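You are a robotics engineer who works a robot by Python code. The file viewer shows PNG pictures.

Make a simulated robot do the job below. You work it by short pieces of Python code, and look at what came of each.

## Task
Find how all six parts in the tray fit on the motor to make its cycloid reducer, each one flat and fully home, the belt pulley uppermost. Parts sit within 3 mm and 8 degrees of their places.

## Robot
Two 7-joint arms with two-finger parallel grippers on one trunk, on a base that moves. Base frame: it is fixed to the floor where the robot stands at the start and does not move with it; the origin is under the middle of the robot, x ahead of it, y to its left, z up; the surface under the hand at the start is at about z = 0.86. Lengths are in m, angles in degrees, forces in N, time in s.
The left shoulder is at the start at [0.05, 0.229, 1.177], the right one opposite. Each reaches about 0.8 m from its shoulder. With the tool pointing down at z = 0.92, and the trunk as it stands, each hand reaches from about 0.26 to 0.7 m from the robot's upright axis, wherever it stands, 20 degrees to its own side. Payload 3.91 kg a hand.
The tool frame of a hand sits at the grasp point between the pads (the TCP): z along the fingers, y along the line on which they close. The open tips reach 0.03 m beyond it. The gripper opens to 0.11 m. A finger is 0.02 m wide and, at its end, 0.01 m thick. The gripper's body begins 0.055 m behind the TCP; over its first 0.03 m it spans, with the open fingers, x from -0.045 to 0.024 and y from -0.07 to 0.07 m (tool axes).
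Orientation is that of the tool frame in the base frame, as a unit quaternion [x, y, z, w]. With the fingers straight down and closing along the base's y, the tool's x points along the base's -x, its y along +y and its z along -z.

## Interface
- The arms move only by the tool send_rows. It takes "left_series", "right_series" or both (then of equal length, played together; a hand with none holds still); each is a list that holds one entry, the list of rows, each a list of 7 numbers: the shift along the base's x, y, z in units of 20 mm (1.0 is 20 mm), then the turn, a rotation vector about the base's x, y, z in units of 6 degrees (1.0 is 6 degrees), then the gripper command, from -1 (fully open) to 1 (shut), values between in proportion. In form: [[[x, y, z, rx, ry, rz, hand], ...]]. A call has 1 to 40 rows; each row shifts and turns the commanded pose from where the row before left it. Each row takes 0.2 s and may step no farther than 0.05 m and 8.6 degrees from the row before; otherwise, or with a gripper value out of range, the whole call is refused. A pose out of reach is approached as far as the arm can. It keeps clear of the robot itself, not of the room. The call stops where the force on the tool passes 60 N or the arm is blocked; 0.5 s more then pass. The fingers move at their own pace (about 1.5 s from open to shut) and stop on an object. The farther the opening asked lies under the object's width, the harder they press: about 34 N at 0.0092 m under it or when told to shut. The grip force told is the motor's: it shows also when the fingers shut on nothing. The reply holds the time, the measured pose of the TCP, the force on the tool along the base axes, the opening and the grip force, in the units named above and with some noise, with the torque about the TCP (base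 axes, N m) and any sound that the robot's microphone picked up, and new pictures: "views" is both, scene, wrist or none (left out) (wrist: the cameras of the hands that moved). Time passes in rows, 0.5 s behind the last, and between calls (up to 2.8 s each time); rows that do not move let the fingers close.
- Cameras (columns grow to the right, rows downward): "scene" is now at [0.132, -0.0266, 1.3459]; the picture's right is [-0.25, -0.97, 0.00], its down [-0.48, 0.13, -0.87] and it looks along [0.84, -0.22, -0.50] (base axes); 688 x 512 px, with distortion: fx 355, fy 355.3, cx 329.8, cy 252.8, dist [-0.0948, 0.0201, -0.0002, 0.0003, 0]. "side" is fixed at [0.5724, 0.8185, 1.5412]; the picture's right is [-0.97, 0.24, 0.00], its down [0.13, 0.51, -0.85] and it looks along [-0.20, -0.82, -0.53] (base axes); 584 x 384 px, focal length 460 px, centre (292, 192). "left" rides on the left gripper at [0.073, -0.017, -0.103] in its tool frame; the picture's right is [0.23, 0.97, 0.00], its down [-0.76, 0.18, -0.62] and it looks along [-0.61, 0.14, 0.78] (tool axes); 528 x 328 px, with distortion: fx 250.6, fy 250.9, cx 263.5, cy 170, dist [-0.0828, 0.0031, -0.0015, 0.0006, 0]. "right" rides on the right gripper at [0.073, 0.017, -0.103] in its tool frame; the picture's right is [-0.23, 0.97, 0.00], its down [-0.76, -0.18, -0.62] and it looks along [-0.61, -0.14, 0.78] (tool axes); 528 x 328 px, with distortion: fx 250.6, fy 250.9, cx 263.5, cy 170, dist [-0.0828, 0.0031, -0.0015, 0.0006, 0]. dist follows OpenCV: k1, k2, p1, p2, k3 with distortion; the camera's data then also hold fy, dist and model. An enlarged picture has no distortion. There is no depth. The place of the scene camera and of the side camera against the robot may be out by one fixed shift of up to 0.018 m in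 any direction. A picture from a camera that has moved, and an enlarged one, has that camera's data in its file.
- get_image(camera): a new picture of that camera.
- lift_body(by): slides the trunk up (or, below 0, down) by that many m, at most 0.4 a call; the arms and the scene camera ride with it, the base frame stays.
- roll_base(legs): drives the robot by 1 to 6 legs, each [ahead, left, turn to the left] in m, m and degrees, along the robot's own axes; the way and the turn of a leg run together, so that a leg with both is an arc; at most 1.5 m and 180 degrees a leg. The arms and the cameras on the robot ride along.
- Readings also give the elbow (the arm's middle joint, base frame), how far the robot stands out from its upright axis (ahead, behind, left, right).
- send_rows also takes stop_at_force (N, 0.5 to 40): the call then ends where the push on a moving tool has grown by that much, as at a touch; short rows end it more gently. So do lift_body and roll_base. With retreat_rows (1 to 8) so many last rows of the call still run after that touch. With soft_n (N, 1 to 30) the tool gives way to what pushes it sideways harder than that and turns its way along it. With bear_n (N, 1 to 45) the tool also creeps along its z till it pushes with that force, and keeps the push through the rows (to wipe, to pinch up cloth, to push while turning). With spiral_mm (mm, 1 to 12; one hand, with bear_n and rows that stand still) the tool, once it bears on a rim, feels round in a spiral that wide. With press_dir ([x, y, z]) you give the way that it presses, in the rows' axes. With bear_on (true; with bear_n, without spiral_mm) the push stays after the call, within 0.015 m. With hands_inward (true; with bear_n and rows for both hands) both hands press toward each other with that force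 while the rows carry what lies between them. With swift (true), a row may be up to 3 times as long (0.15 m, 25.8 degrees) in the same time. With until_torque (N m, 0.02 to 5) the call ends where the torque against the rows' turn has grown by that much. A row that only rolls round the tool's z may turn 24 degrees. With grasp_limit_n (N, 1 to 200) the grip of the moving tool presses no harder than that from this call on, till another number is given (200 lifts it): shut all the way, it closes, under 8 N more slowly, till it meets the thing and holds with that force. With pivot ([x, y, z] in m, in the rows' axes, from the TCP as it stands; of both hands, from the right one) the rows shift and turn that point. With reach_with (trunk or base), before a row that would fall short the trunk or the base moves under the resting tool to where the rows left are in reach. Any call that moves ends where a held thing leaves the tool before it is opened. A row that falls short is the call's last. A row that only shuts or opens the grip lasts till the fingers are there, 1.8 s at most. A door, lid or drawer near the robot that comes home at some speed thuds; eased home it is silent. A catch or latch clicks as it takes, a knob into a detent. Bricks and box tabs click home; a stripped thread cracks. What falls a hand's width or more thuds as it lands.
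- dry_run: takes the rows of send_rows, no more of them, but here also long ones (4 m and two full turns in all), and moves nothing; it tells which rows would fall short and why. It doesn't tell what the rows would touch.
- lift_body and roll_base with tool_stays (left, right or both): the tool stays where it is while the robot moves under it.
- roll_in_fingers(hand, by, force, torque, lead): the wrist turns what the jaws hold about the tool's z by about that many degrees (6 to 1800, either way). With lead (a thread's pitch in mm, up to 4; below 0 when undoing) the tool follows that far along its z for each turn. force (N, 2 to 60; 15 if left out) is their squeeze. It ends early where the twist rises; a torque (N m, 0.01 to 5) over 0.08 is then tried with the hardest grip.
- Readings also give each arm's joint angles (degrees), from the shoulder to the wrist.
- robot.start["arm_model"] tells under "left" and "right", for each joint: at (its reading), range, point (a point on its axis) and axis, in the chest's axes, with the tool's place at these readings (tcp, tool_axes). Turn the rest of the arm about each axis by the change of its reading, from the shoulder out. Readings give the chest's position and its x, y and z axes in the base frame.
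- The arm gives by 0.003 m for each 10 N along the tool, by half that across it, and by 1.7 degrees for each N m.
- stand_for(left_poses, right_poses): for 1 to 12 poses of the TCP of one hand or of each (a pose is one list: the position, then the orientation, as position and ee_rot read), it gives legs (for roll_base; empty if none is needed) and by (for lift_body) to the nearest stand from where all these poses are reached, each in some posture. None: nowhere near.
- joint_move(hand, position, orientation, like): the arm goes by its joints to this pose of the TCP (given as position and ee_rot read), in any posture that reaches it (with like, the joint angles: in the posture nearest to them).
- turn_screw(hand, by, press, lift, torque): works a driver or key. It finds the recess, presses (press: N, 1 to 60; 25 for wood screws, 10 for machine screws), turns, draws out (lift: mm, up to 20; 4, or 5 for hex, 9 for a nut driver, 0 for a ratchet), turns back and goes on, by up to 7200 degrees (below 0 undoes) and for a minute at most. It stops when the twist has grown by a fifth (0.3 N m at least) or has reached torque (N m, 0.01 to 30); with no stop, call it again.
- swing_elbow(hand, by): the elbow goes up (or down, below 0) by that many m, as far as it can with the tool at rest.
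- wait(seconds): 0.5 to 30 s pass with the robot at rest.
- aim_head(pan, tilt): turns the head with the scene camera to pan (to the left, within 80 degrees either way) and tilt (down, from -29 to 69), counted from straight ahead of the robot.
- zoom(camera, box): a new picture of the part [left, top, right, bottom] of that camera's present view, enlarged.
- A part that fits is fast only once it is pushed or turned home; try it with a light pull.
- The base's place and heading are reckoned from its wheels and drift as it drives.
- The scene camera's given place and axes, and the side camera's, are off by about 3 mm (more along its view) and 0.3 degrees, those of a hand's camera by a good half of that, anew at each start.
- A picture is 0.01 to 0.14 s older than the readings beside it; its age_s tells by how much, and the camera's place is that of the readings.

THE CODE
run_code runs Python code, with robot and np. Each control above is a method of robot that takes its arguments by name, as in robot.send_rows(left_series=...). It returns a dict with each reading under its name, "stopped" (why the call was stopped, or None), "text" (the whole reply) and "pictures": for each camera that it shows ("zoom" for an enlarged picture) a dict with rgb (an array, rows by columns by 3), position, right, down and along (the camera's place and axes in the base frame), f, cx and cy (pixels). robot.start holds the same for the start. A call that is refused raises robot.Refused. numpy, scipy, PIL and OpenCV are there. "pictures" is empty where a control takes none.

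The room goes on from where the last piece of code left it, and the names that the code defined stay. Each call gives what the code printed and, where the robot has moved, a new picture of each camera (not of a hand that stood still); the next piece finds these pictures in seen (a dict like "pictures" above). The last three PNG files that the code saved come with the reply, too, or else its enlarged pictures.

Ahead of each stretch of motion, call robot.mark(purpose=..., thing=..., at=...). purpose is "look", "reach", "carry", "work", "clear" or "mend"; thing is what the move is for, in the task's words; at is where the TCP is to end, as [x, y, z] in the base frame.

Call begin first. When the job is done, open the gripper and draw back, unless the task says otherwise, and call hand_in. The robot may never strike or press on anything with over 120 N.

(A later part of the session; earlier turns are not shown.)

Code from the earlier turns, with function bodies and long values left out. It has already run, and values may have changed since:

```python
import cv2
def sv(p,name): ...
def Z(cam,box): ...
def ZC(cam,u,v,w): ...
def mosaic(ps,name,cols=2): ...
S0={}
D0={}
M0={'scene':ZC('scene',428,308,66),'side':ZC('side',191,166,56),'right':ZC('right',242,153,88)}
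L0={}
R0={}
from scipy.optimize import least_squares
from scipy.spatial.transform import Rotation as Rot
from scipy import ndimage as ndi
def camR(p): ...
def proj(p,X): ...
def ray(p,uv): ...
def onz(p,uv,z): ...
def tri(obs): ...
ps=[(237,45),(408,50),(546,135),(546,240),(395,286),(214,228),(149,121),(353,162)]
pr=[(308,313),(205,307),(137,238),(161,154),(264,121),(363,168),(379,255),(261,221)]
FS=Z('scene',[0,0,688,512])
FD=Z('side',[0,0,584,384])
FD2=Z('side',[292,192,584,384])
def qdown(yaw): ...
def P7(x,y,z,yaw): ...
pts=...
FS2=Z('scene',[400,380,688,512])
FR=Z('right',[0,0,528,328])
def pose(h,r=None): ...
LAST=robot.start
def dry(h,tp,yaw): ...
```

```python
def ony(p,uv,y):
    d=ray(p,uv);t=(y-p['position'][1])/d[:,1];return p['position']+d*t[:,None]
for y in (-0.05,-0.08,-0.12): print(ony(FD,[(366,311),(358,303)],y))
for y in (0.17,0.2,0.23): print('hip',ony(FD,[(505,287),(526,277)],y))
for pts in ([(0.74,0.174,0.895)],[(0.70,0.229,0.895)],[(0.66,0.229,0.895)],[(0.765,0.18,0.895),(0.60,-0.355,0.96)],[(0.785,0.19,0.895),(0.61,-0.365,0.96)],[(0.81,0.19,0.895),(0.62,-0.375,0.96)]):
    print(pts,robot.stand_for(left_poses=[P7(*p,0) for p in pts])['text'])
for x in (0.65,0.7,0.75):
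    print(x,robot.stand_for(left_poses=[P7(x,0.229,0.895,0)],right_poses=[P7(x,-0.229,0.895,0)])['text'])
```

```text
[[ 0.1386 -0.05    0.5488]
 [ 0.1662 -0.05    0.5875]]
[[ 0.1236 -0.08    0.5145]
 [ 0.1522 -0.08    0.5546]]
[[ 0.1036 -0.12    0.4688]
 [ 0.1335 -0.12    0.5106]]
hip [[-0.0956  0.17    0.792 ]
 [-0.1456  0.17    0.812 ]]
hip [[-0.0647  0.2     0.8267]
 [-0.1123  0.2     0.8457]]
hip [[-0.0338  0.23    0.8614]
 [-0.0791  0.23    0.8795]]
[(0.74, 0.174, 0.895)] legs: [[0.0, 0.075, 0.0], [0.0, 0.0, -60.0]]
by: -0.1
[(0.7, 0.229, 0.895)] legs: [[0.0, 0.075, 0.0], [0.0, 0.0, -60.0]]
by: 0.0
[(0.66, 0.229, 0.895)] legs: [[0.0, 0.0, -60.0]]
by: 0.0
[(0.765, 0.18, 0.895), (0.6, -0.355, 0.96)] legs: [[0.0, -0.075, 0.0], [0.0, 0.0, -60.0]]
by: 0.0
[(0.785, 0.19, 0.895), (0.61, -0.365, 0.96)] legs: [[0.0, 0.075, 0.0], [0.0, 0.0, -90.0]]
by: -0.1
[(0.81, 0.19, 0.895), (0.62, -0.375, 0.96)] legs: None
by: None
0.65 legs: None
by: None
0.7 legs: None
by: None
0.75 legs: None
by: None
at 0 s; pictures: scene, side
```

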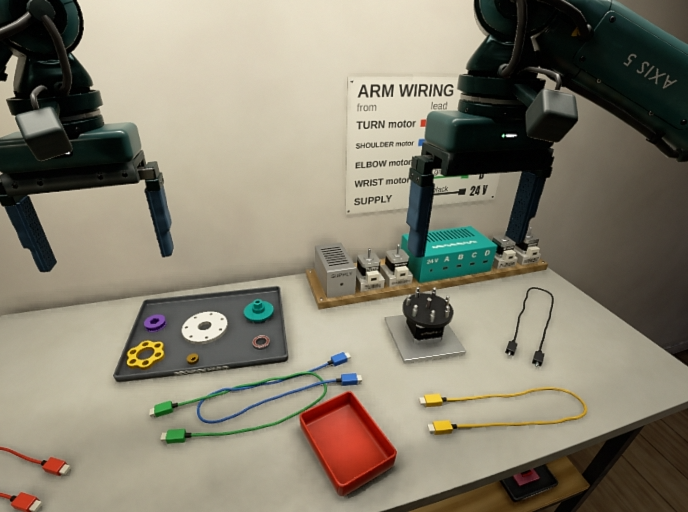

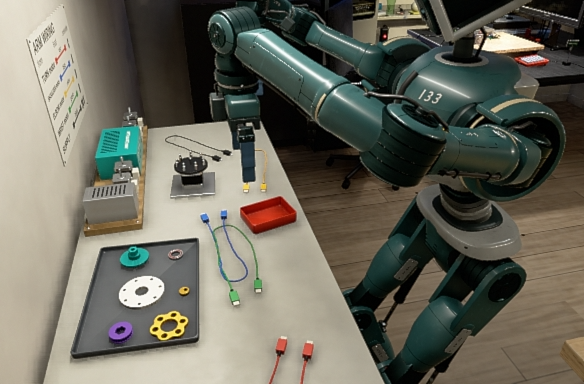

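```python
def adj(p,d):
    q=dict(p);R=Rot.from_rotvec(d[3:6]);q['position']=p['position']+d[:3]
    for k in ('right','down','along'): q[k]=R.apply(p[k])
    return q
pd=[(141,123),(176,68),(287,38),(392,53),(417,104),(339,153),(213,161),(282,105)]
OB=[[('scene',M0['scene'],a),('right',M0['right'],b),('side',M0['side'],c)] for a,b,c in zip(ps,pr,pd)]
OB+=[[('left',L0['cam'],(262,171)),('right',R0['cam'],(269,172)),('scene',S0['cam'],(341,249)),('side',D0['cam'],(294,184))],
[('left',L0['disc'],(792-528,166)),('right',R0['disc'],(803-528,173)),('scene',S0['disc'],(354,754-510)),('side',D0['disc'],(293,569-384))][1:],
[('left',L0['pul'],(270,826-656)),('right',R0['pul'],(789-528,499-328)),('scene',S0['pul'],(1029-688,239)),('side',D0['pul'],(881-584,951-768))],
[('scene',S0['bear'],(1034-688,245)),('side',D0['bear'],(884-584,176))],
[('scene',S0['hub'],(1017-688,653-510)),('side',D0['hub'],(853-584,496-384)),('left',L0['hub'],(225,531-328))],
[('scene',S0['cover'],(355,250)),('side',D0['cover'],(298,960-768)),('left',L0['cover'],(800-528,498-328))]]
CN=['scene','side','left','right']
def res(x):
    d={c:x[6*i:6*i+6] for i,c in enumerate(CN)};sh=x[24:27];X=x[27:].reshape(-1,3);r=[]
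    for o,Xi in zip(OB,X):
        for c,p,uv in o: r+=list((proj(adj(p,d[c]),Xi)[0]-uv)/1.0)
    for c in CN:
        if c in('scene','side'): r+=list((d[c][:3]-sh)/0.0025)+list(d[c][3:]/np.radians(0.25))
        else: r+=list(d[c][:3]/0.0012)+list(d[c][3:]/np.radians(0.13))
    return np.r_[r,sh/0.01]
x0=np.r_[np.zeros(27),np.concatenate([tri([(p,uv) for c,p,uv in o])[0] for o in OB])]
s=least_squares(res,x0,x_scale=1e-3);print(s.cost,len(s.fun))
DC={c:s.x[6*i:6*i+6] for i,c in enumerate(CN)}
for c in CN: print(c,DC[c][:3]*1000,np.degrees(DC[c][3:]))
XB=s.x[27:].reshape(-1,3);print(XB)
c=XB[:7].mean(0);print(c,np.linalg.norm((XB[:7]-c)[:,:2],axis=1),np.degrees(np.arctan2(*(XB[:7]-c)[:,1::-1].T)))
def rect(p,c,half,n=500):
    # top view: right = -y, up = +x
    g=np.linspace(half,-half,n);XX,YY=np.meshgrid(g,g,indexing='ij')
    uv=proj(p,np.c_[XX.ravel()+c[0],YY.ravel()+c[1],np.full(n*n,c[2])]).astype(np.float32)
    return cv2.remap(np.asarray(p['rgb']).astype(np.uint8),uv[:,0].reshape(n,n),uv[:,1].reshape(n,n),cv2.INTER_CUBIC)
```

```text
8.545113676622748 113
scene [ 1.0671 -3.2237 -4.1769] [ 0.0582  0.0608 -0.3287]
side [ 3.6092 -4.7418 -7.92  ] [0.0953 0.114  0.1571]
left [-0.441   0.56    0.7644] [ 0.0409 -0.0547  0.0178]
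right [ 0.4083 -0.5043 -0.68  ] [-0.0591 -0.0326  0.0598]
[[ 0.6177 -0.3312  0.9503]
 [ 0.6079 -0.361   0.9504]
 [ 0.5783 -0.3722  0.9502]
 [ 0.5515 -0.3558  0.9505]
 [ 0.5473 -0.3246  0.9504]
 [ 0.5689 -0.3018  0.9508]
 [ 0.6003 -0.3048  0.9505]
 [ 0.5816 -0.3357  0.9489]
 [ 0.6251  0.0941  0.8692]
 [ 0.6561  0.1806  0.8692]
 [ 0.7424  0.1758  0.8732]
 [ 0.6389 -0.03    0.8676]
 [ 0.7268 -0.034   0.8941]
 [ 0.7087  0.0754  0.8689]]
[ 0.5817 -0.3359  0.9504] [0.0363 0.0363 0.0364 0.0362 0.0362 0.0365 0.0363] [   7.4803  -43.8018  -95.281  -146.5576  161.7907  110.6158   59.1034]
at 0 s; pictures: none, as the robot has not moved
```

```python
def A0(c,p): return adj(p,DC[c])
def circ(x,y,z,r,a0=0,a1=360,n=72):
    a=np.radians(np.linspace(a0,a1,n,endpoint=False))
    return np.c_[x+r*np.cos(a),y+r*np.sin(a),np.full(n,z)],np.c_[-np.sin(a),np.cos(a),0*a]
def seg(P,Q,n=10,m=0.12):
    P=np.array(P,float);Q=np.array(Q,float);t=np.linspace(m,1-m,n)[:,None]
    return P+(Q-P)*t,np.tile((Q-P)/np.linalg.norm(Q-P),(n,1))
def azim(p,x,y): return np.degrees(np.arctan2(p['position'][1]*1000-y,p['position'][0]*1000-x))
def pol(r,a): return r*np.array([np.cos(np.radians(a)),np.sin(np.radians(a))])
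def hexa(x,y,z,R,a): return [seg([*(np.array([x,y])+pol(R,a+60*k)),z],[*(np.array([x,y])+pol(R,a+60*k+60)),z]) for k in range(6)]
def stack(cs): return np.vstack([c[0] for c in cs])/1000,np.vstack([c[1] for c in cs])
def efit(model,P,free,pics,ks=(8,5,3,2),thr=3.0,verbose=True,prior=None):
    # all model lengths in mm
    P=dict(P)
    ims=[ndi.gaussian_filter(np.asarray(p['rgb'],float),(0.7,0.7,0)) for p in pics]
    for k in ks:
        data=[]
        for p,im in zip(pics,ims):
            X,T=stack(model(P,p));uv=proj(p,X);t=proj(p,X+T*1e-5)-uv;t/=np.linalg.norm(t,axis=1)[:,None];nn=np.c_[t[:,1],-t[:,0]]
            ss=np.arange(-k-1,k+1.01,0.25);S=uv[:,None]+nn[:,None]*ss[None,:,None]
            v=np.stack([ndi.map_coordinates(im[...,ch],[S[...,1],S[...,0]],order=1,mode='nearest') for ch in range(3)],-1)
            g=np.linalg.norm(ndi.gaussian_filter1d(v,2,axis=1,order=1,mode='nearest'),axis=2)*4
            j=g[:,3:-3].argmax(1)+3;gm=g[np.arange(len(j)),j]
            H,W=im.shape[:2]
            ok=(gm>thr)&(j>3)&(j<len(ss)-4)&(uv[:,0]>3)&(uv[:,0]<W-4)&(uv[:,1]>3)&(uv[:,1]<H-4)
            if 'mask' in p: ok&=p['mask'][np.clip(uv[:,1].round().astype(int),0,H-1),np.clip(uv[:,0].round().astype(int),0,W-1)]
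            data.append((uv+nn*ss[j][:,None],nn,ok))
        def r(x):
            Q=dict(P);Q.update(zip(free,x))
            o=[(((proj(p,stack(model(Q,p))[0])-e)*nn).sum(1))[ok] for p,(e,nn,ok) in zip(pics,data)]
            return np.concatenate(o)
        s=least_squares(r,[P[f] for f in free],loss='cauchy',f_scale=max(0.4,k/5))
        P.update(zip(free,map(float,s.x)))
    if verbose: print({f:round(P[f],2) for f in free},'n',len(s.fun),'inl',int((abs(s.fun)<1).sum()),'med',round(float(np.median(abs(s.fun))),2))
    return P
def draw(p,curves,col=(255,0,0),im=None):
    im=np.asarray(p['rgb']).astype(np.uint8).copy() if im is None else im
    for u,v in proj(p,stack(curves)[0]):
        if abs(u)<5000 and abs(v)<5000: cv2.circle(im,(int(round(u*16)),int(round(v*16))),14,col,-1,cv2.LINE_AA,4)
    return im
def near(p,x,y,z,r,w=70,n=30): a=azim(p,x,y);return circ(x,y,z,r,a-w,a+w,n)
def far(p,x,y,z,r,w=70,n=30): a=azim(p,x,y)+180;return circ(x,y,z,r,a-w,a+w,n)
def dshape(x,y,z,r,fl,a):
    w=np.degrees(np.arccos(np.clip(fl/r,-1,0.98)));c=np.array([x,y])
    return [circ(x,y,z,r,a+w+8,a+360-w-4,36),seg([*(c+pol(r,a-w)),z],[*(c+pol(r,a+w)),z],16)]
def m_cam(P,p):
    x,y,z=P['x'],P['y'],P['z'];h=np.array([x,y])-pol(P['e'],P['a']+P['da'])
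    return [circ(x,y,z,P['r']),near(p,x,y,z-P['h'],P['r'])]+dshape(*h,z,P['rh'],P['fl'],P['a'])
def m_bear(P,p):
    x,y,z=P['x'],P['y'],P['z']
    return [far(p,x,y,z,P['r'],85),near(p,x,y,z-P['h'],P['r']),circ(x,y,z,P['ri']),circ(x,y,z,P['s1']),circ(x,y,z,P['s2'])]
def m_cover(P,p):
    x,y,z=P['x'],P['y'],P['z']
    return [circ(x,y,z,P['r']),near(p,x,y,z-P['h'],P['r']),circ(x,y,z,P['ri'])]+[circ(*(np.array([x,y])+pol(P['R'],P['a']+k*360/7)),z,P['rh'],n=20) for k in range(7)]
def m_disc(P,p):
    x,y,z=P['x'],P['y'],P['z']
    return [circ(x,y,z,P['ri']),far(p,x,y,z-P['h'],P['ri'],50)]+[circ(*(np.array([x,y])+pol(P['R'],P['a']+k*60)),z,P['rh'],n=24) for k in range(6)]
def m_pul(P,p):
    x,y,z=P['x'],P['y'],P['z']
    return [circ(x,y,z,P['r']),near(p,x,y,z-P['h'],P['r'])]+hexa(x,y,z,P['R'],P['a'])
V={n:[A0('scene',S0[n]),A0('side',D0[n])]+([A0('left',L0[n])] if n in L0 else [])+([A0('right',R0[n])] if n in R0 else []) for n in S0}
def ang(p,uv,c): 
    q=onz(p,uv,c[2])-c; return np.c_[np.linalg.norm(q,axis=1)*1000,np.degrees(np.arctan2(q[:,1],q[:,0]))]
print(ang(V['cam'][0],[(349,262),(314,260),(364,236),(259,268)],XB[8]),ang(V['disc'][0],[(355,661-510),(483,670-510)],XB[9]),ang(V['pul'][0],[(1017-688,202)],XB[10]),ang(V['cover'][0],[(416,137),(132,300)],XB[13]),ang(V['hub'][0],[(1015-688,619-510),(1019-688,688-510)],XB[12]),ang(V['bear'][0],[(915-688,265)],XB[11]))
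mosaic([rect(V[n][0],XB[i],0.05,400) for n,i in dict(cam=8,disc=9,pul=10,bear=11,hub=12,cover=13).items()],'a.png',3)
```

```text
[[   2.823  -153.9111]
 [   3.2805  108.3007]
 [   3.2072  -60.3261]
 [   9.8227   93.7177]] [[ 25.6414   9.8461]
 [ 25.4604 -49.4526]] [[10.0688 18.4974]] [[ 36.3096 -18.0937]
 [ 43.9417  95.3847]] [[  9.5163  -2.5951]
 [  9.746  176.9886]] [[15.9924 88.8703]]
at 0 s; pictures: a.png
```

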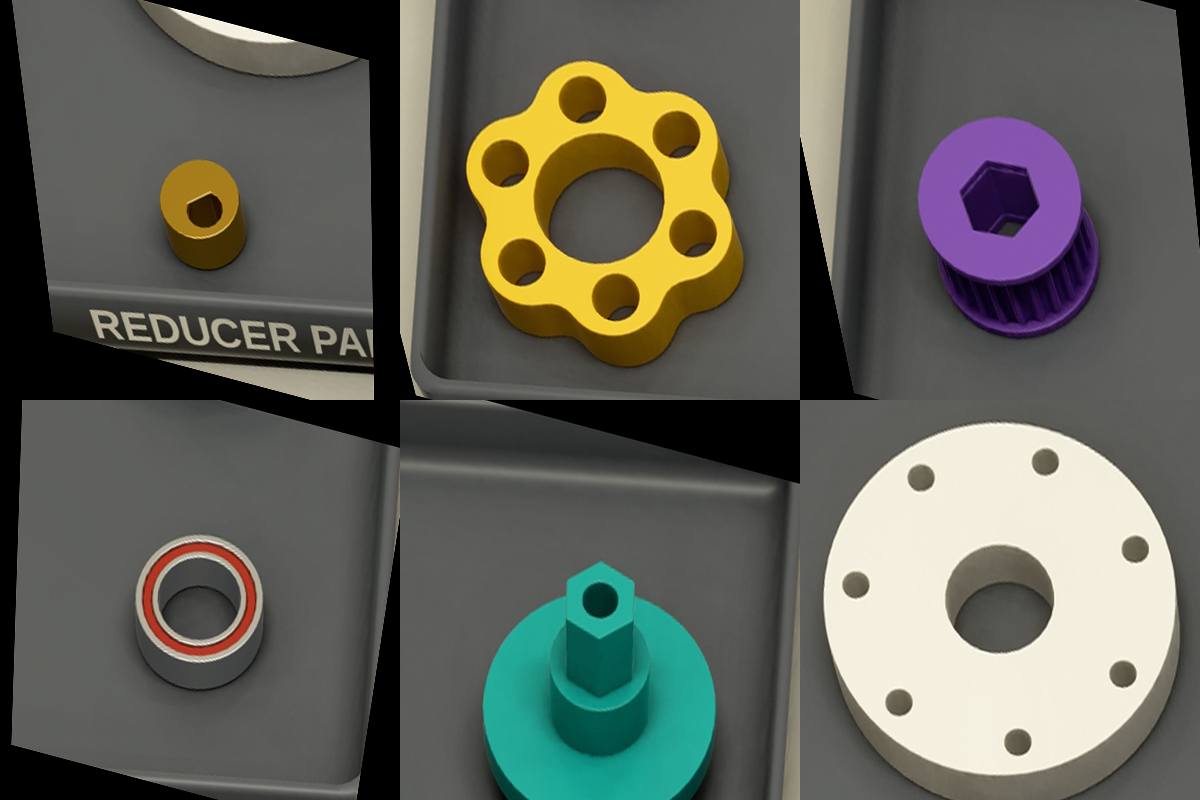

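```python
def xyz(i): return dict(zip('xyz',XB[i]*1000))
def m_hub(P,p):
    x,y,z=P['x'],P['y'],P['z']
    return hexa(x,y,z,P['R'],P['a'])+[circ(x,y,z,P['rh'],n=30),near(p,x,y,z-P['h1'],P['rb'],100),near(p,x,y,z-P['h2'],P['rb'],70),near(p,x,y,z-P['h2'],P['r'],140,70),near(p,x,y,z-P['h3'],P['r'],70)]
G=dict(cam=dict(**xyz(8),r=9.9,h=7,e=2.9,a=25,da=0,rh=4.4,fl=2.9),
 disc=dict(**xyz(9),ri=16.4,h=7,R=25.4,a=10,rh=5.9),
 pul=dict(**xyz(10),r=20.3,h=11,R=10.2,a=17),
 bear=dict(**xyz(11),r=16,h=7,ri=10.3,s1=12,s2=14.2),
 hub=dict(**xyz(12),R=9.6,a=-2.8,rh=4.5,h1=11,rb=12.3,h2=20,r=30,h3=25),
 cover=dict(**xyz(13),r=44,h=7,ri=13.5,R=36.3,a=-18,rh=3.3))
MOD=dict(cam=m_cam,disc=m_disc,pul=m_pul,bear=m_bear,hub=m_hub,cover=m_cover)
FIT={};ims=[]
for n in G:
    print(n);FIT[n]=[]
    for p in V[n][:2 if n=='hub' else (3 if n=='cover' else 4)]:
        FIT[n].append(efit(MOD[n],G[n],[k for k in G[n] if k!='z'],[p],ks=(6,4,3,2) if n not in('bear','cam') else (4,3,2)))
    ims.append(draw(V[n][0],MOD[n](FIT[n][0],V[n][0])))
mosaic(ims,'a.png',2)
```

```text
cam
{'x': 625.28, 'y': 94.19, 'r': 9.86, 'h': 8.18, 'e': 2.97, 'a': 25.92, 'da': -0.35, 'rh': 4.47, 'fl': 3.14} n 154 inl 147 med 0.23
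{'x': 625.22, 'y': 93.85, 'r': 9.83, 'h': 7.74, 'e': 3.1, 'a': 25.73, 'da': 0.42, 'rh': 4.43, 'fl': 3.29} n 154 inl 144 med 0.24
{'x': 625.33, 'y': 93.9, 'r': 9.83, 'h': 7.99, 'e': 2.96, 'a': 26.04, 'da': -0.15, 'rh': 4.46, 'fl': 3.16} n 153 inl 153 med 0.03
{'x': 625.31, 'y': 94.13, 'r': 9.86, 'h': 8.08, 'e': 2.98, 'a': 25.93, 'da': -0.82, 'rh': 4.46, 'fl': 3.12} n 154 inl 151 med 0.23
disc
{'x': 656.52, 'y': 180.86, 'ri': 16.36, 'h': 7.56, 'R': 25.12, 'a': 9.52, 'rh': 5.96} n 246 inl 246 med 0.01
{'x': 656.24, 'y': 180.28, 'ri': 16.38, 'h': 7.71, 'R': 25.14, 'a': 9.77, 'rh': 5.96} n 246 inl 246 med 0.24
{'x': 656.29, 'y': 180.3, 'ri': 16.22, 'h': 7.38, 'R': 25.06, 'a': 9.65, 'rh': 5.82} n 246 inl 246 med 0.02
{'x': 656.2, 'y': 180.33, 'ri': 16.31, 'h': 7.56, 'R': 25.06, 'a': 9.53, 'rh': 5.93} n 246 inl 246 med 0.04
pul
{'x': 742.67, 'y': 175.82, 'r': 20.43, 'h': 10.66, 'R': 10.28, 'a': 20.03} n 162 inl 161 med 0.23
{'x': 742.5, 'y': 175.73, 'r': 20.38, 'h': 10.68, 'R': 10.31, 'a': 19.66} n 162 inl 160 med 0.25
{'x': 742.48, 'y': 175.66, 'r': 20.45, 'h': 10.54, 'R': 10.24, 'a': 19.63} n 162 inl 160 med 0.22
{'x': 742.46, 'y': 175.42, 'r': 20.39, 'h': 10.68, 'R': 10.26, 'a': 19.39} n 162 inl 162 med 0.03
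bear
{'x': 639.27, 'y': -29.83, 'r': 15.94, 'h': 6.61, 'ri': 10.35, 's1': 11.72, 's2': 14.36} n 276 inl 275 med 0.24
{'x': 639.0, 'y': -30.47, 'r': 15.92, 'h': 6.62, 'ri': 10.37, 's1': 11.68, 's2': 14.38} n 276 inl 267 med 0.26
hub
{'x': 726.76, 'y': -34.05, 'R': 9.75, 'a': -1.64, 'rh': 4.49, 'h1': 11.73, 'rb': 12.96, 'h2': 21.21, 'r': 30.51, 'h3': 25.81} n 250 inl 233 med 0.22
{'x': 726.93, 'y': -34.02, 'R': 9.74, 'a': -1.18, 'rh': 4.47, 'h1': 11.94, 'rb': 12.73, 'h2': 21.16, 'r': 30.46, 'h3': 25.81} n 242 inl 236 med 0.2
cover
{'x': 708.92, 'y': 75.5, 'r': 44.13, 'h': 7.55, 'ri': 13.61, 'R': 36.19, 'a': -18.47, 'rh': 3.38} n 314 inl 314 med 0.01
{'x': 708.75, 'y': 75.03, 'r': 44.09, 'h': 7.57, 'ri': 13.59, 'R': 36.17, 'a': -18.23, 'rh': 3.36} n 314 inl 313 med 0.24
{'x': 708.81, 'y': 75.14, 'r': 44.13, 'h': 7.42, 'ri': 13.46, 'R': 36.1, 'a': -18.35, 'rh': 3.25} n 313 inl 313 med 0.01
at 0 s; pictures: a.png
```

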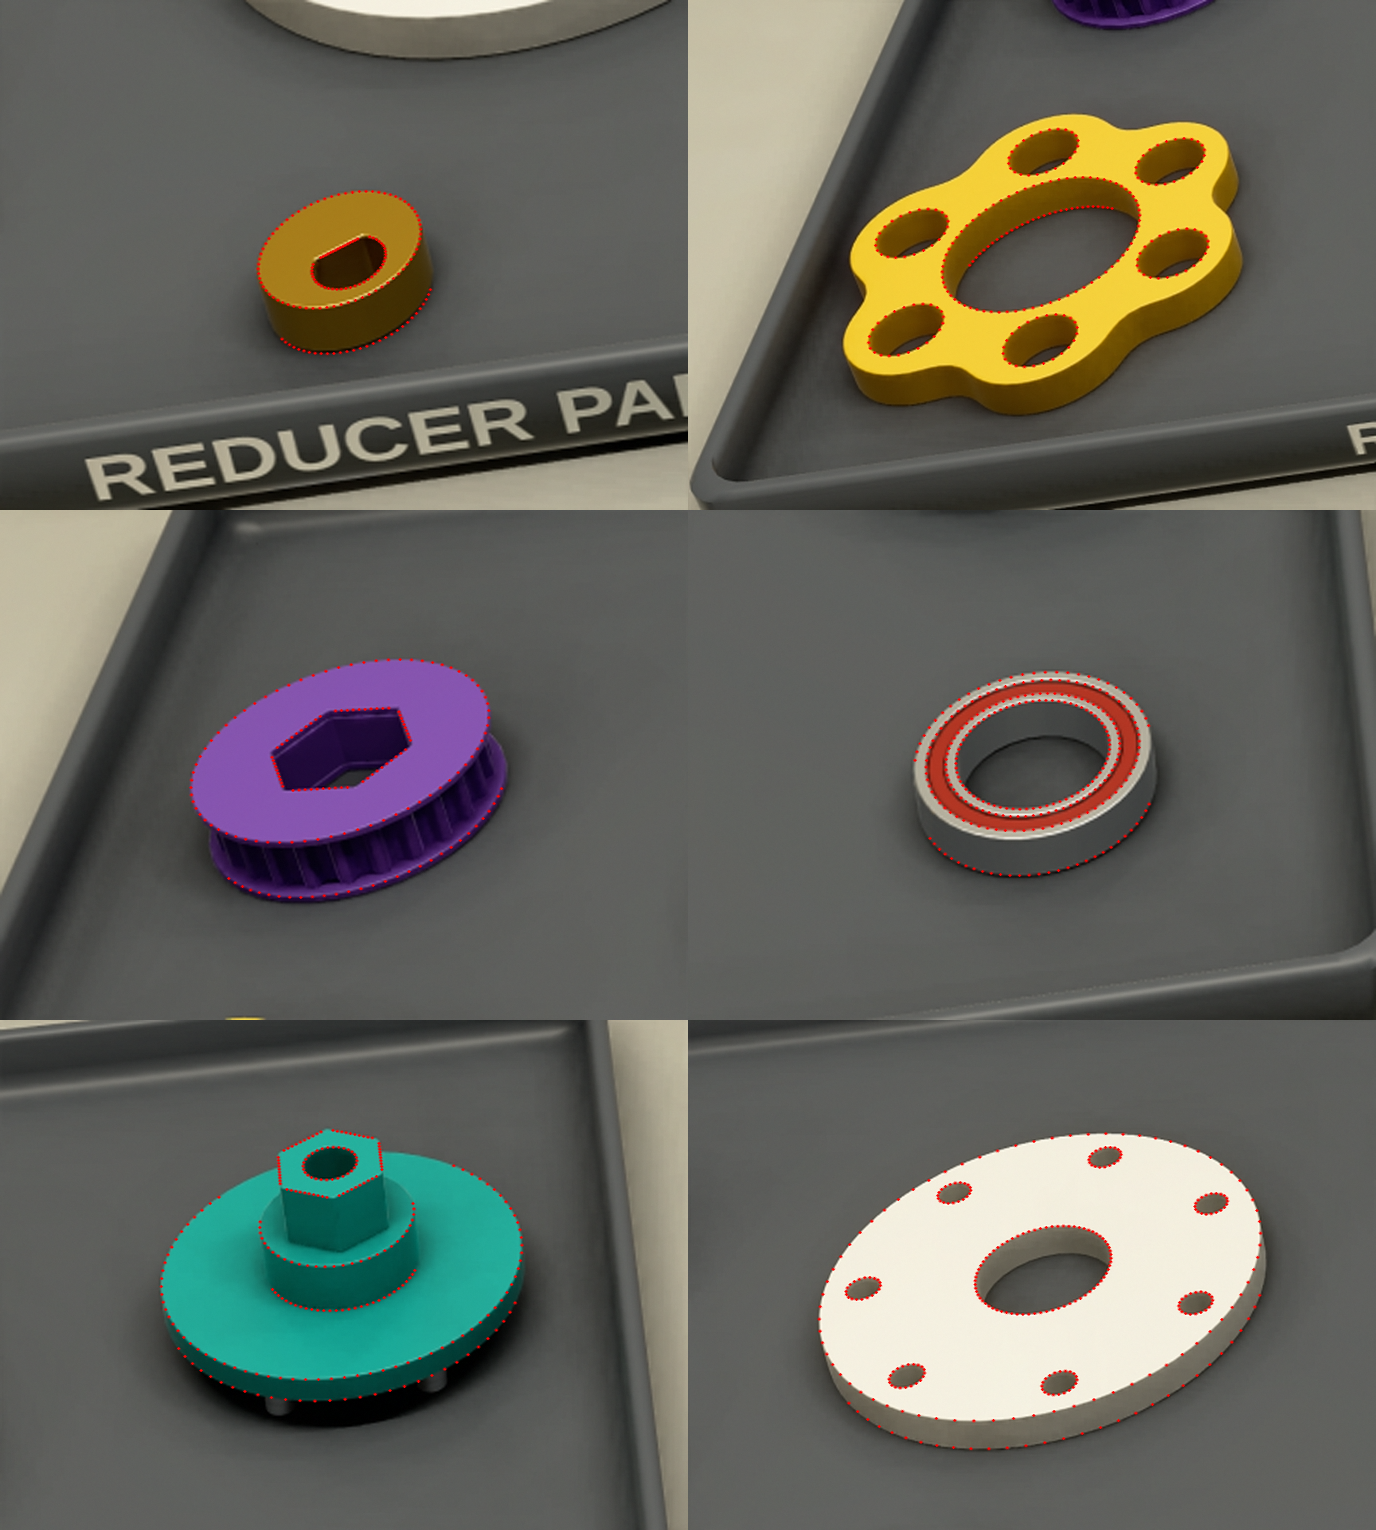

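```python
VM=[A0(c,M0[c]) for c in ('scene','side','right')]
def ZP(cam,full,X,w):
    u,v=proj(full,np.array(X))[0];return ZC(cam,u,v,w)
ST=robot.start['pictures']
SH=[A0(c,ZP(c,A0(c,ST[c]),XB[7]-[0,0,0.005],w)) for c,w in (('scene',36),('side',24),('right',30))]
def m_shaft(P,p): return dshape(P['x'],P['y'],P['z'],P['r'],P['fl'],P['a'])
ims=[]
for p in SH:
    F=efit(m_shaft,dict(**xyz(7),r=3.8,fl=2.7,a=-55),['x','y','r','fl','a'],[p],ks=(5,3,2));ims.append(rect(p,XB[7],0.008,400))
def m_motor(P,p):
    x,y,z=P['x'],P['y'],P['z'];cs=[]
    for k in range(7):
        c=np.array([x,y])+pol(P['R'],P['a']+k*360/7)
        cs+=[circ(*c,z,P['rt'],n=16),near(p,*c,z-P['h1'],P['rp'],70,10),near(p,*c,z-P['h2'],P['rp'],70,10)]
        a=azim(p,*c)
        for s in (-90,90):
            cs+=[seg([*(c+pol(P['rn'],a+s)),z-1.5],[*(c+pol(P['rn'],a+s)),z-P['h1']+2],5),seg([*(c+pol(P['rp'],a+s)),z-P['h1']],[*(c+pol(P['rp'],a+s)),z-P['h2']],8)]
    return cs+[far(p,x,y,z-P['h2'],P['r'],85,60)]
GM=dict(x=581.7,y=-335.9,z=950.4,R=36.2,a=7.6,rt=1.9,rn=2.9,rp=4,h1=8,h2=22,r=44)
im2=[]
for p in VM:
    F=efit(m_motor,GM,[k for k in GM if k!='z'],[p],ks=(6,4,3,2));im2.append(draw(p,m_motor(F,p)))
mosaic(ims+[rect(V['hub'][i],[0.7268,-0.034,0.8615],0.04,400) for i in (0,1,2)],'a.png',3);mosaic(im2+[SH[0]],'b.png')
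def cyc(R,e,rp,n=180):
    # disc outline, a lobe tip at angle 0
    t=np.linspace(0,2*np.pi,n,endpoint=False)
    z=R*np.exp(1j*t)+e*np.exp(7j*t);dz=1j*R*np.exp(1j*t)+7j*e*np.exp(7j*t);tn=dz/abs(dz)
    return z+1j*tn*rp,tn
def m_lobe(P,p):
    z,t=cyc(P['RR'],P['e'],P['rp']);w=np.exp(1j*np.radians(P['al']));z=z*w;t=t*w
    return [(np.c_[P['x']+z.real,P['y']+z.imag,0*z.real+P['z']],np.c_[t.real,t.imag,0*t.real])]
for p,F in zip(V['disc'],FIT['disc']): efit(m_lobe,dict(F,RR=36.15,e=3,rp=4.5,al=F['a']),['x','y','e','rp','al'],[p])
```

```text
{'x': 581.48, 'y': -335.95, 'r': 3.96, 'fl': 4.03, 'a': -42.95} n 42 inl 42 med 0.18
code10:8: RuntimeWarning: invalid value encountered in divide
  return P+(Q-P)*t,np.tile((Q-P)/np.linalg.norm(Q-P),(n,1))
{'x': 581.91, 'y': -335.58, 'r': 3.96, 'fl': 3.1, 'a': -88.5} n 52 inl 50 med 0.19
{'x': 581.81, 'y': -335.9, 'r': 3.92, 'fl': 2.74, 'a': -95.31} n 52 inl 50 med 0.14
{'x': 581.16, 'y': -335.72, 'R': 36.24, 'a': 7.5, 'rt': 3.05, 'rn': 3.05, 'rp': 4.05, 'h1': 7.67, 'h2': 21.14, 'r': 45.66} n 451 inl 411 med 0.24
{'x': 581.91, 'y': -333.66, 'R': 36.14, 'a': 7.73, 'rt': 1.71, 'rn': 3.01, 'rp': 3.94, 'h1': 6.96, 'h2': 20.31, 'r': 45.53} n 448 inl 380 med 0.31
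{'x': 582.12, 'y': -336.14, 'R': 36.47, 'a': 7.47, 'rt': 2.07, 'rn': 3.02, 'rp': 4.04, 'h1': 8.89, 'h2': 22.52, 'r': 46.19} n 443 inl 378 med 0.26
{'x': 656.53, 'y': 180.84, 'e': 3.0, 'rp': 4.5, 'al': 9.53} n 180 inl 180 med 0.01
{'x': 656.24, 'y': 180.29, 'e': 2.98, 'rp': 4.49, 'al': 9.77} n 180 inl 180 med 0.23
{'x': 656.3, 'y': 180.3, 'e': 2.98, 'rp': 4.47, 'al': 9.69} n 180 inl 180 med 0.02
{'x': 656.21, 'y': 180.33, 'e': 2.97, 'rp': 4.53, 'al': 9.5} n 180 inl 180 med 0.01
at 0 s; pictures: a.png, b.png
```

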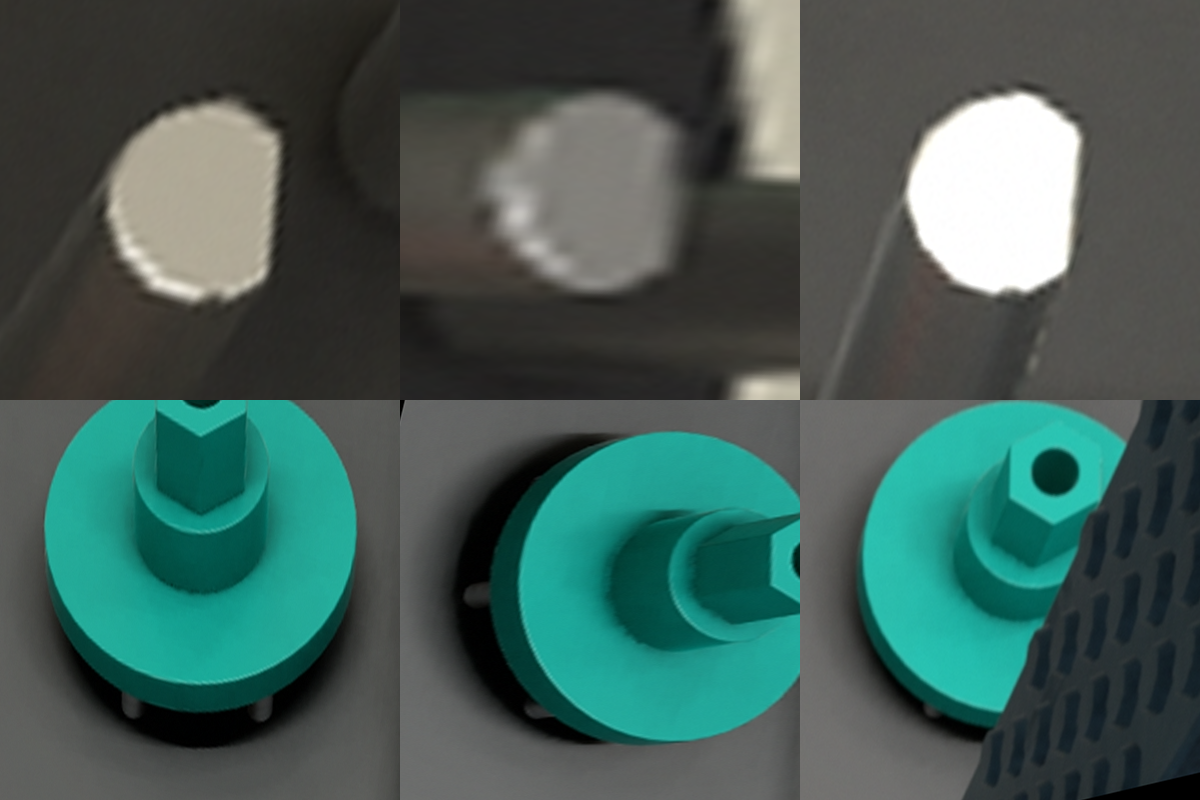

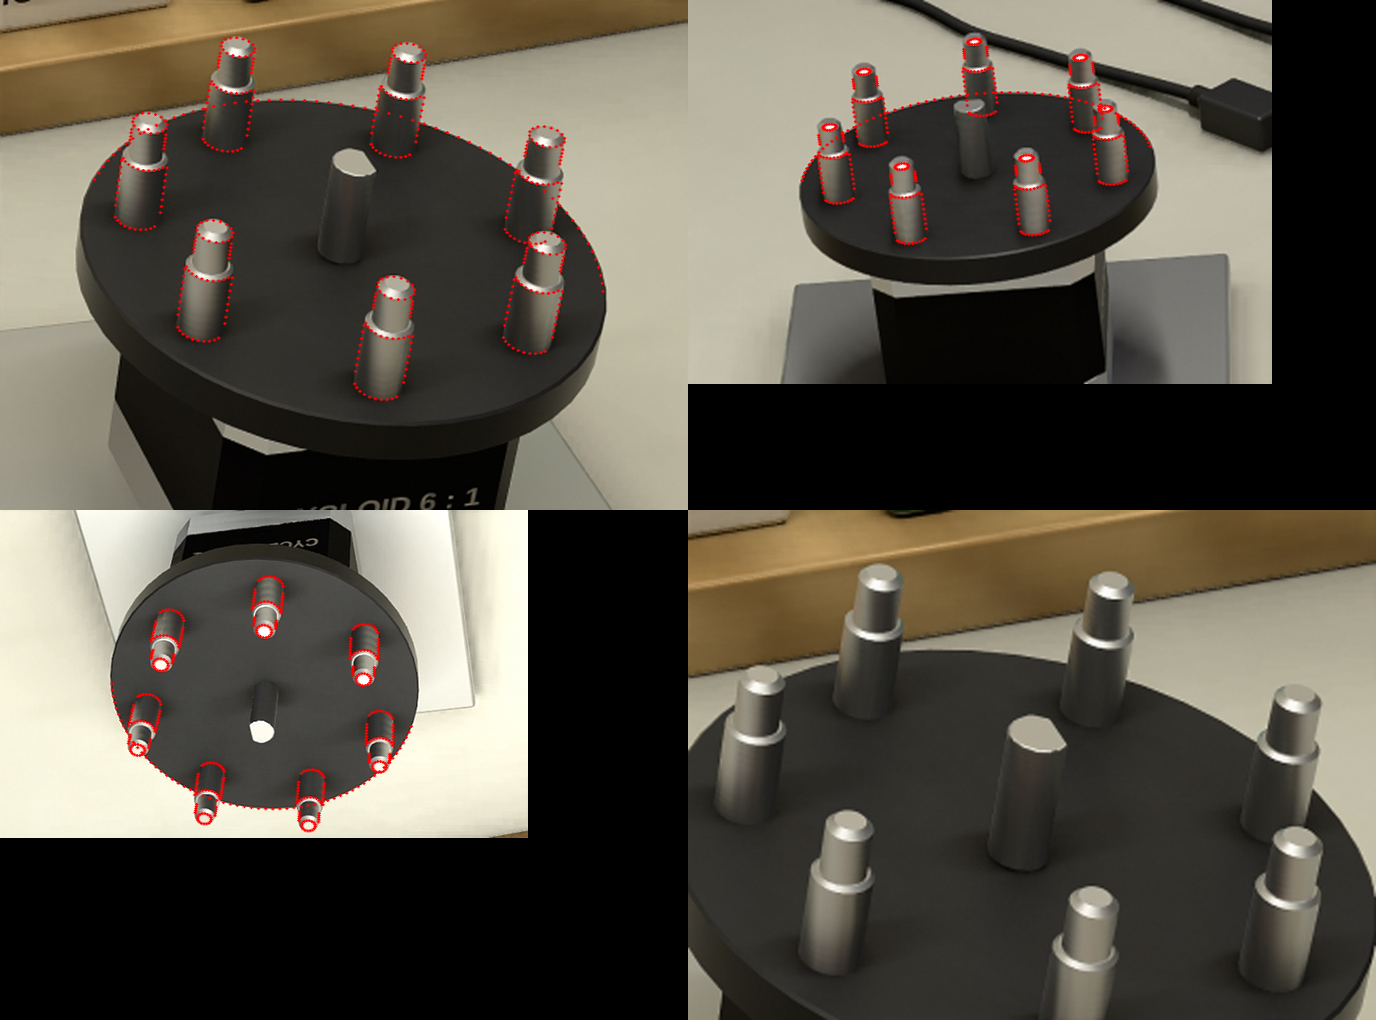

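```python
for p in SH: efit(m_shaft,dict(**xyz(7),r=3.9,fl=2.8,a=-95),['x','y','r','fl','a'],[p],ks=(4,3,2))
TR=[A0(c,ZP(c,A0(c,ST[c]),XB[9],w)) for c,w in (('scene',130),('side',130),('left',150))]+[A0('right',Z('right',[440,90,528,150]))]
def grid(im,half,step=0.01):
    im=im.copy();n=im.shape[0]
    for g in np.arange(-half,half+1e-9,step):
        k=int(round((g+half)/(2*half)*(n-1)));im[k,::4]=(0,255,255);im[::4,k]=(0,255,255)
    return im
mosaic([grid(rect(p,[0.6563,0.1804,z],0.07,420),0.07) for z in (0.8615,0.872) for p in TR[:3]],'a.png',3)
mosaic([Z('side',[215,120,285,190]),Z('scene',[120,150,200,265]),Z('scene',[380,150,460,265]),Z('left',[320,125,440,240])],'b.png')
```

```text
{'x': 581.49, 'y': -335.9, 'r': 3.92, 'fl': 2.74, 'a': -95.54} n 52 inl 51 med 0.13
{'x': 581.91, 'y': -335.58, 'r': 3.96, 'fl': 3.08, 'a': -89.14} n 52 inl 50 med 0.23
{'x': 581.82, 'y': -335.9, 'r': 3.91, 'fl': 2.74, 'a': -95.24} n 52 inl 49 med 0.17
at 0 s; pictures: a.png, b.png
```

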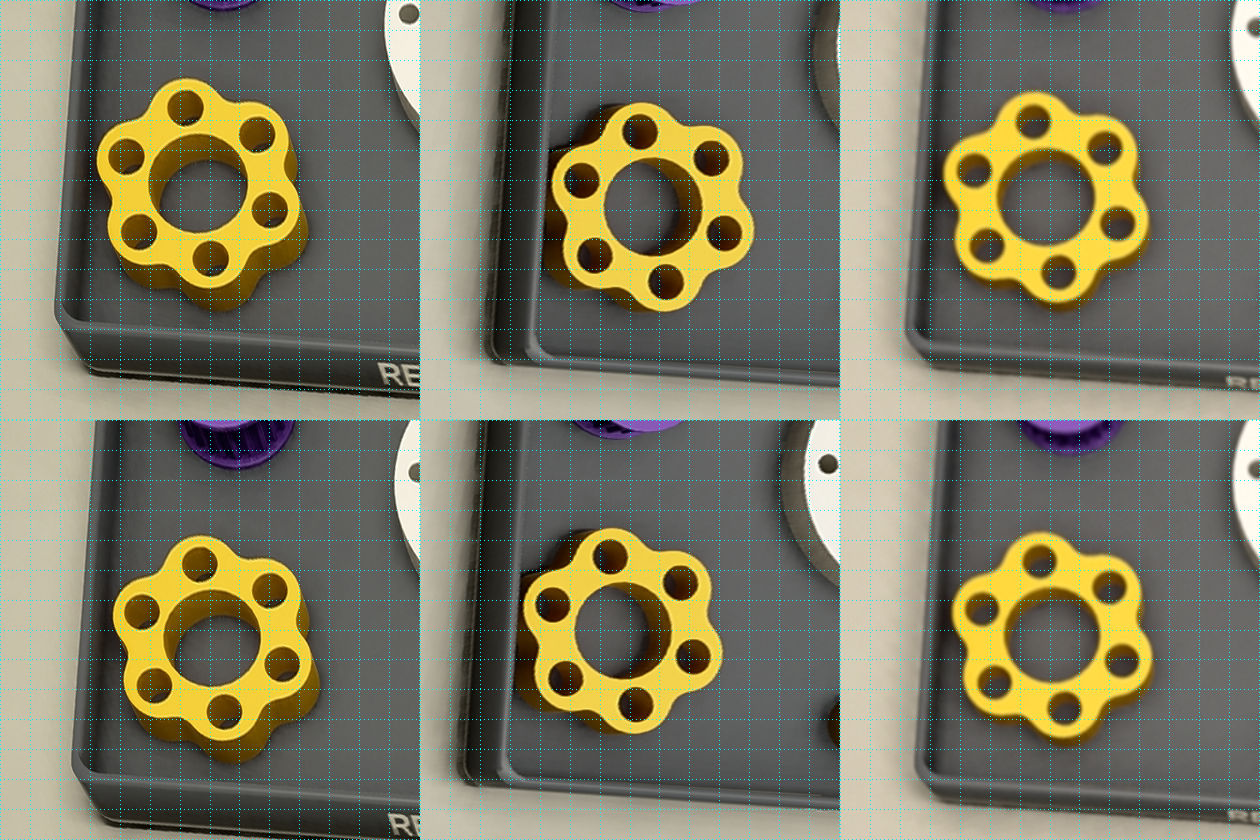

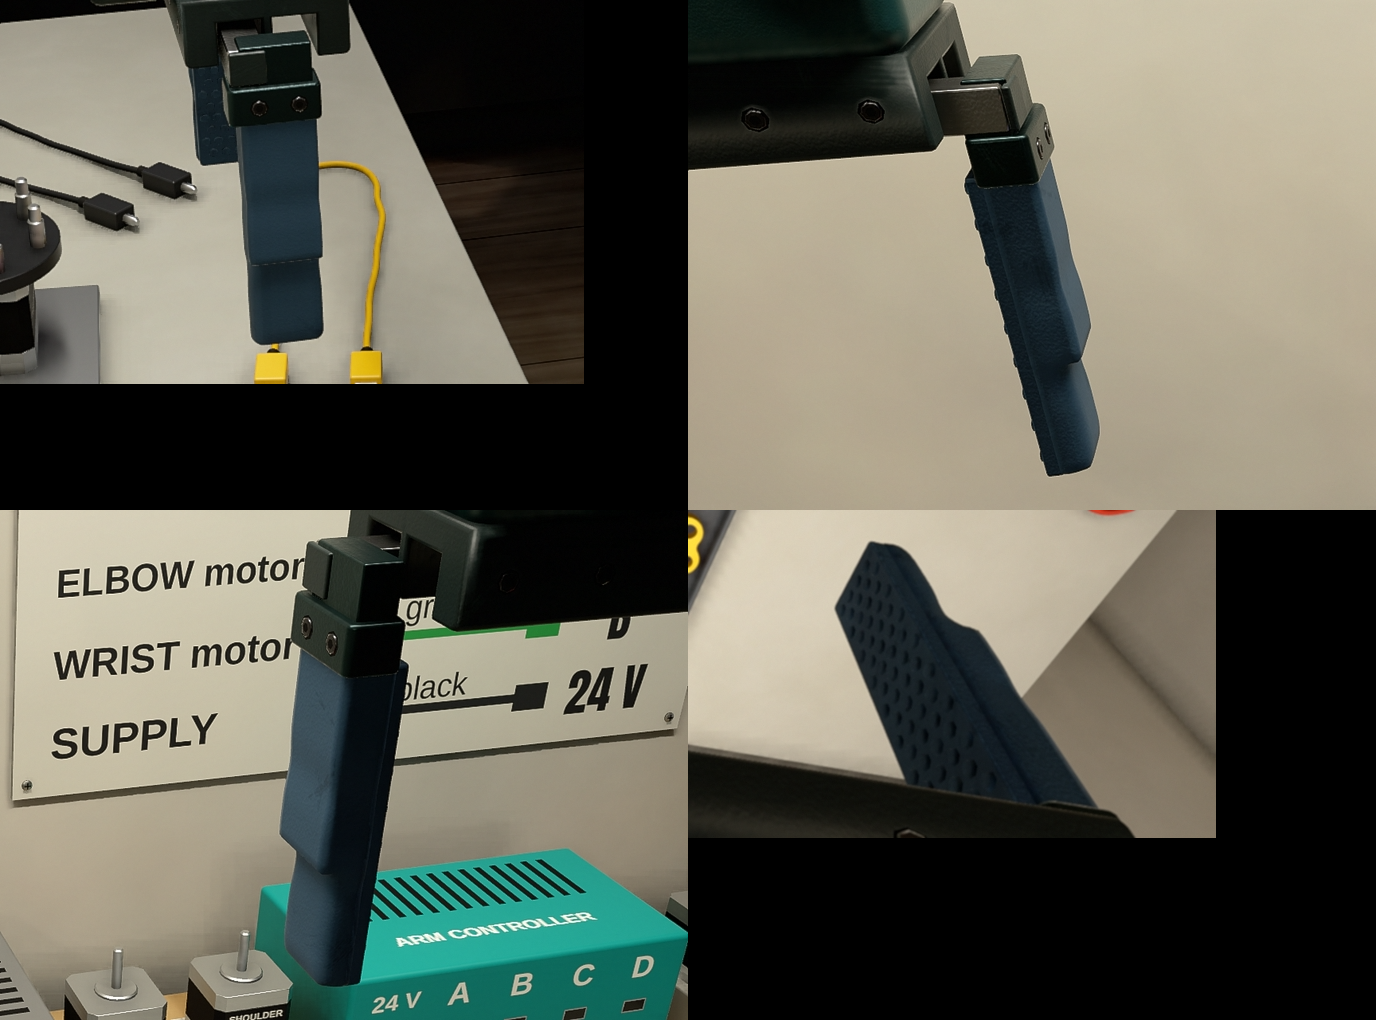

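```python
robot.mark(purpose='reach',thing='eccentric cam in the tray',at=[0.35,-0.42,1.185])
LAST=robot.roll_base(legs=[[0.032,-0.046,-60.0]]);print(LAST['text'])
if not LAST['stopped']:
    LAST=robot.aim_head(pan=52,tilt=38);print(LAST['text'])
```

```text
time: 3.1
left_position: [0.3585, -0.4096, 1.1856]
left_ee_rot: [0.486, 0.874, -0.001, 0.0]
left_force: [1.7, 0.2, -0.3]
left_torque: [0.01, 0.03, 0.02]
left_finger_gap: 0.11
left_gripper_force: 0.1
left_joint angles: [110.4, 25.2, -83.8, 79.1, -74.1, 107.7, -122.6]
left_elbow: [0.4652, -0.1458, 1.2809]
right_position: [0.0041, -0.5333, 1.1938]
right_ee_rot: [0.488, 0.873, -0.001, 0.0]
right_force: [-0.3, -0.1, 0.0]
right_torque: [-0.02, 0.01, 0.0]
right_finger_gap: 0.11
right_gripper_force: 0.1
right_joint angles: [109.9, 52.7, -76.7, 102.1, -70.5, 115.2, -124.6]
right_elbow: [-0.2646, -0.5015, 1.2487]
trunk travel left (down, up): [-0.397, 0.106]
robot x, y, heading: [0.005, -0.055, -58.3]
stands out: [0.536, 0.295, 0.409, 0.531]
chest position: [0.004, -0.0537, 1.1766]
chest axes: [[0.525, -0.8511, 0.0002], [0.8511, 0.525, -0.0004], [0.0002, 0.0004, 1.0]]
head pan, tilt: [-14.5, 29.9]
time: 4.9
left_position: [0.3577, -0.4087, 1.1854]
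left_ee_rot: [0.487, 0.873, -0.001, 0.0]
left_force: [-0.2, -0.1, -0.1]
left_torque: [0.02, 0.0, 0.01]
left_finger_gap: 0.11
left_gripper_force: 0.1
left_joint angles: [110.4, 25.2, -83.8, 79.1, -74.1, 107.6, -122.6]
left_elbow: [0.4659, -0.1438, 1.2786]
right_position: [0.0037, -0.5337, 1.1936]
right_ee_rot: [0.488, 0.873, -0.001, 0.0]
right_force: [-0.4, -0.7, -0.5]
right_torque: [0.01, -0.02, -0.03]
right_finger_gap: 0.11
right_gripper_force: 0.0
right_joint angles: [109.9, 52.7, -76.7, 102.1, -70.5, 115.2, -124.6]
right_elbow: [-0.2646, -0.5015, 1.2487]
trunk travel left (down, up): [-0.397, 0.106]
robot x, y, heading: [0.005, -0.0551, -58.4]
stands out: [0.537, 0.295, 0.409, 0.531]
chest position: [0.0038, -0.0541, 1.1766]
chest axes: [[0.5246, -0.8513, 0.0], [0.8513, 0.5246, 0.0], [0.0, 0.0, 1.0]]
head pan, tilt: [51.9, 38.0]
at 5 s; pictures: scene, right, left, side
```

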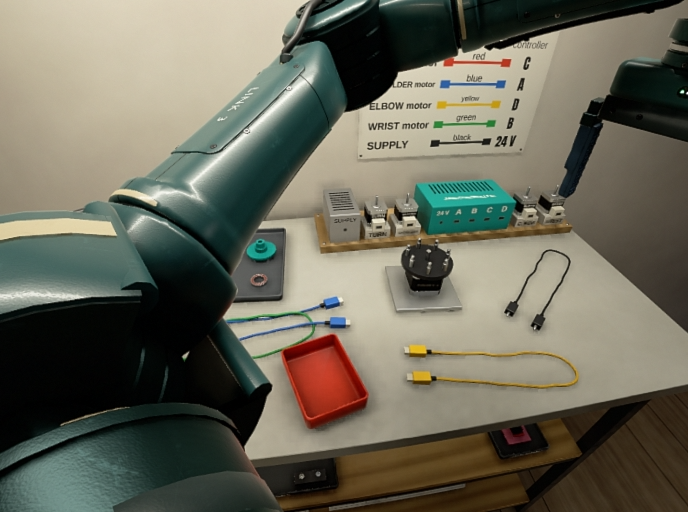

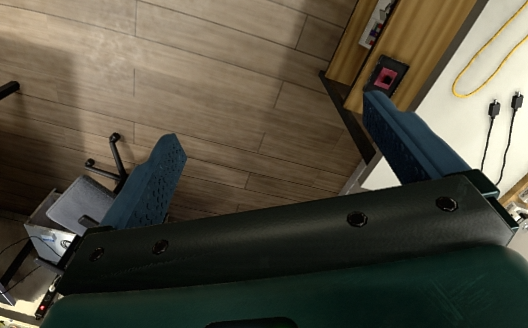

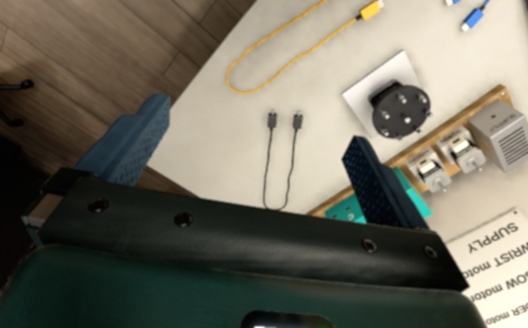

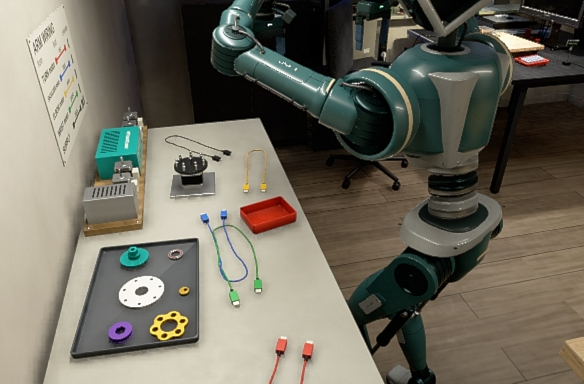

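```python
def full(c): return robot.get_image(camera=c)['pictures'][c]
for c in ('side','scene','left','left','left'):
    r=robot.get_image(camera=c);p=r['pictures'][c];print(c,p['position'],p['along'],r.keys())
MOT=dict(x=581.7,y=-335.9,z=950.4,R=36.2,a=7.55,rt=2.0,rn=3.02,rp=4.03,h1=8.6,h2=22.1,r=45.8)
ims=[]
for c,w in (('left',100),('scene',70),('side',56)):
    p=A0(c,ZP(c,seen[c],XB[7],w)) if c=='side' else ZP(c,seen[c],XB[7],w)
    M0[c+'1']=p
    ims.append(draw(p,m_motor(MOT,p)))
mosaic(ims,'a.png')
def yawof(R): 
    v=R.apply([0,1,0]);return np.degrees(np.arctan2(v[1],v[0]))-90
def drypath(wps):
    p,R=pose('left');y=yawof(R);rows=[]
    for q in wps:
        n=max(1,int(np.ceil(abs(q[3]-y)/60)))
        rows+=[[*map(float,(np.array(q[:3])-p)/0.02/n),0,0,float((q[3]-y)/6/n),0]]*n;p=np.array(q[:3]);y=q[3]
    print(len(rows),robot.dry_run(left_series=[rows])['text'])
drypath([(0.625,0.094,0.96,206),(0.625,0.094,0.892,206),(0.61,-0.05,1.02,170),(0.582,-0.336,1.0,85),(0.582,-0.336,0.958,85),(0.582,-0.336,1.03,85),(0.7425,0.176,0.97,85),(0.7425,0.176,0.892,85),(0.656,0.18,0.892,100),(0.727,-0.034,0.91,59)])
```

```text
side [0.5723 0.8185 1.5412] [-0.203  -0.825  -0.5274] dict_keys(['stopped', 'text', 'taken', 'pictures'])
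scene [ 0.12   -0.0895  1.3314] [ 0.7835 -0.0886 -0.615 ] dict_keys(['stopped', 'text', 'taken', 'pictures'])
left [ 0.3065 -0.3575  1.2878] [ 0.4403 -0.4432 -0.7808] dict_keys(['stopped', 'text', 'taken', 'pictures'])
left [ 0.3065 -0.3575  1.2878] [ 0.4403 -0.4432 -0.7808] dict_keys(['stopped', 'text', 'taken', 'pictures'])
left [ 0.3065 -0.3575  1.2878] [ 0.4403 -0.4432 -0.7808] dict_keys(['stopped', 'text', 'taken', 'pictures'])
15 every row is in reach
at 5 s; pictures: scene, side, a.png
```

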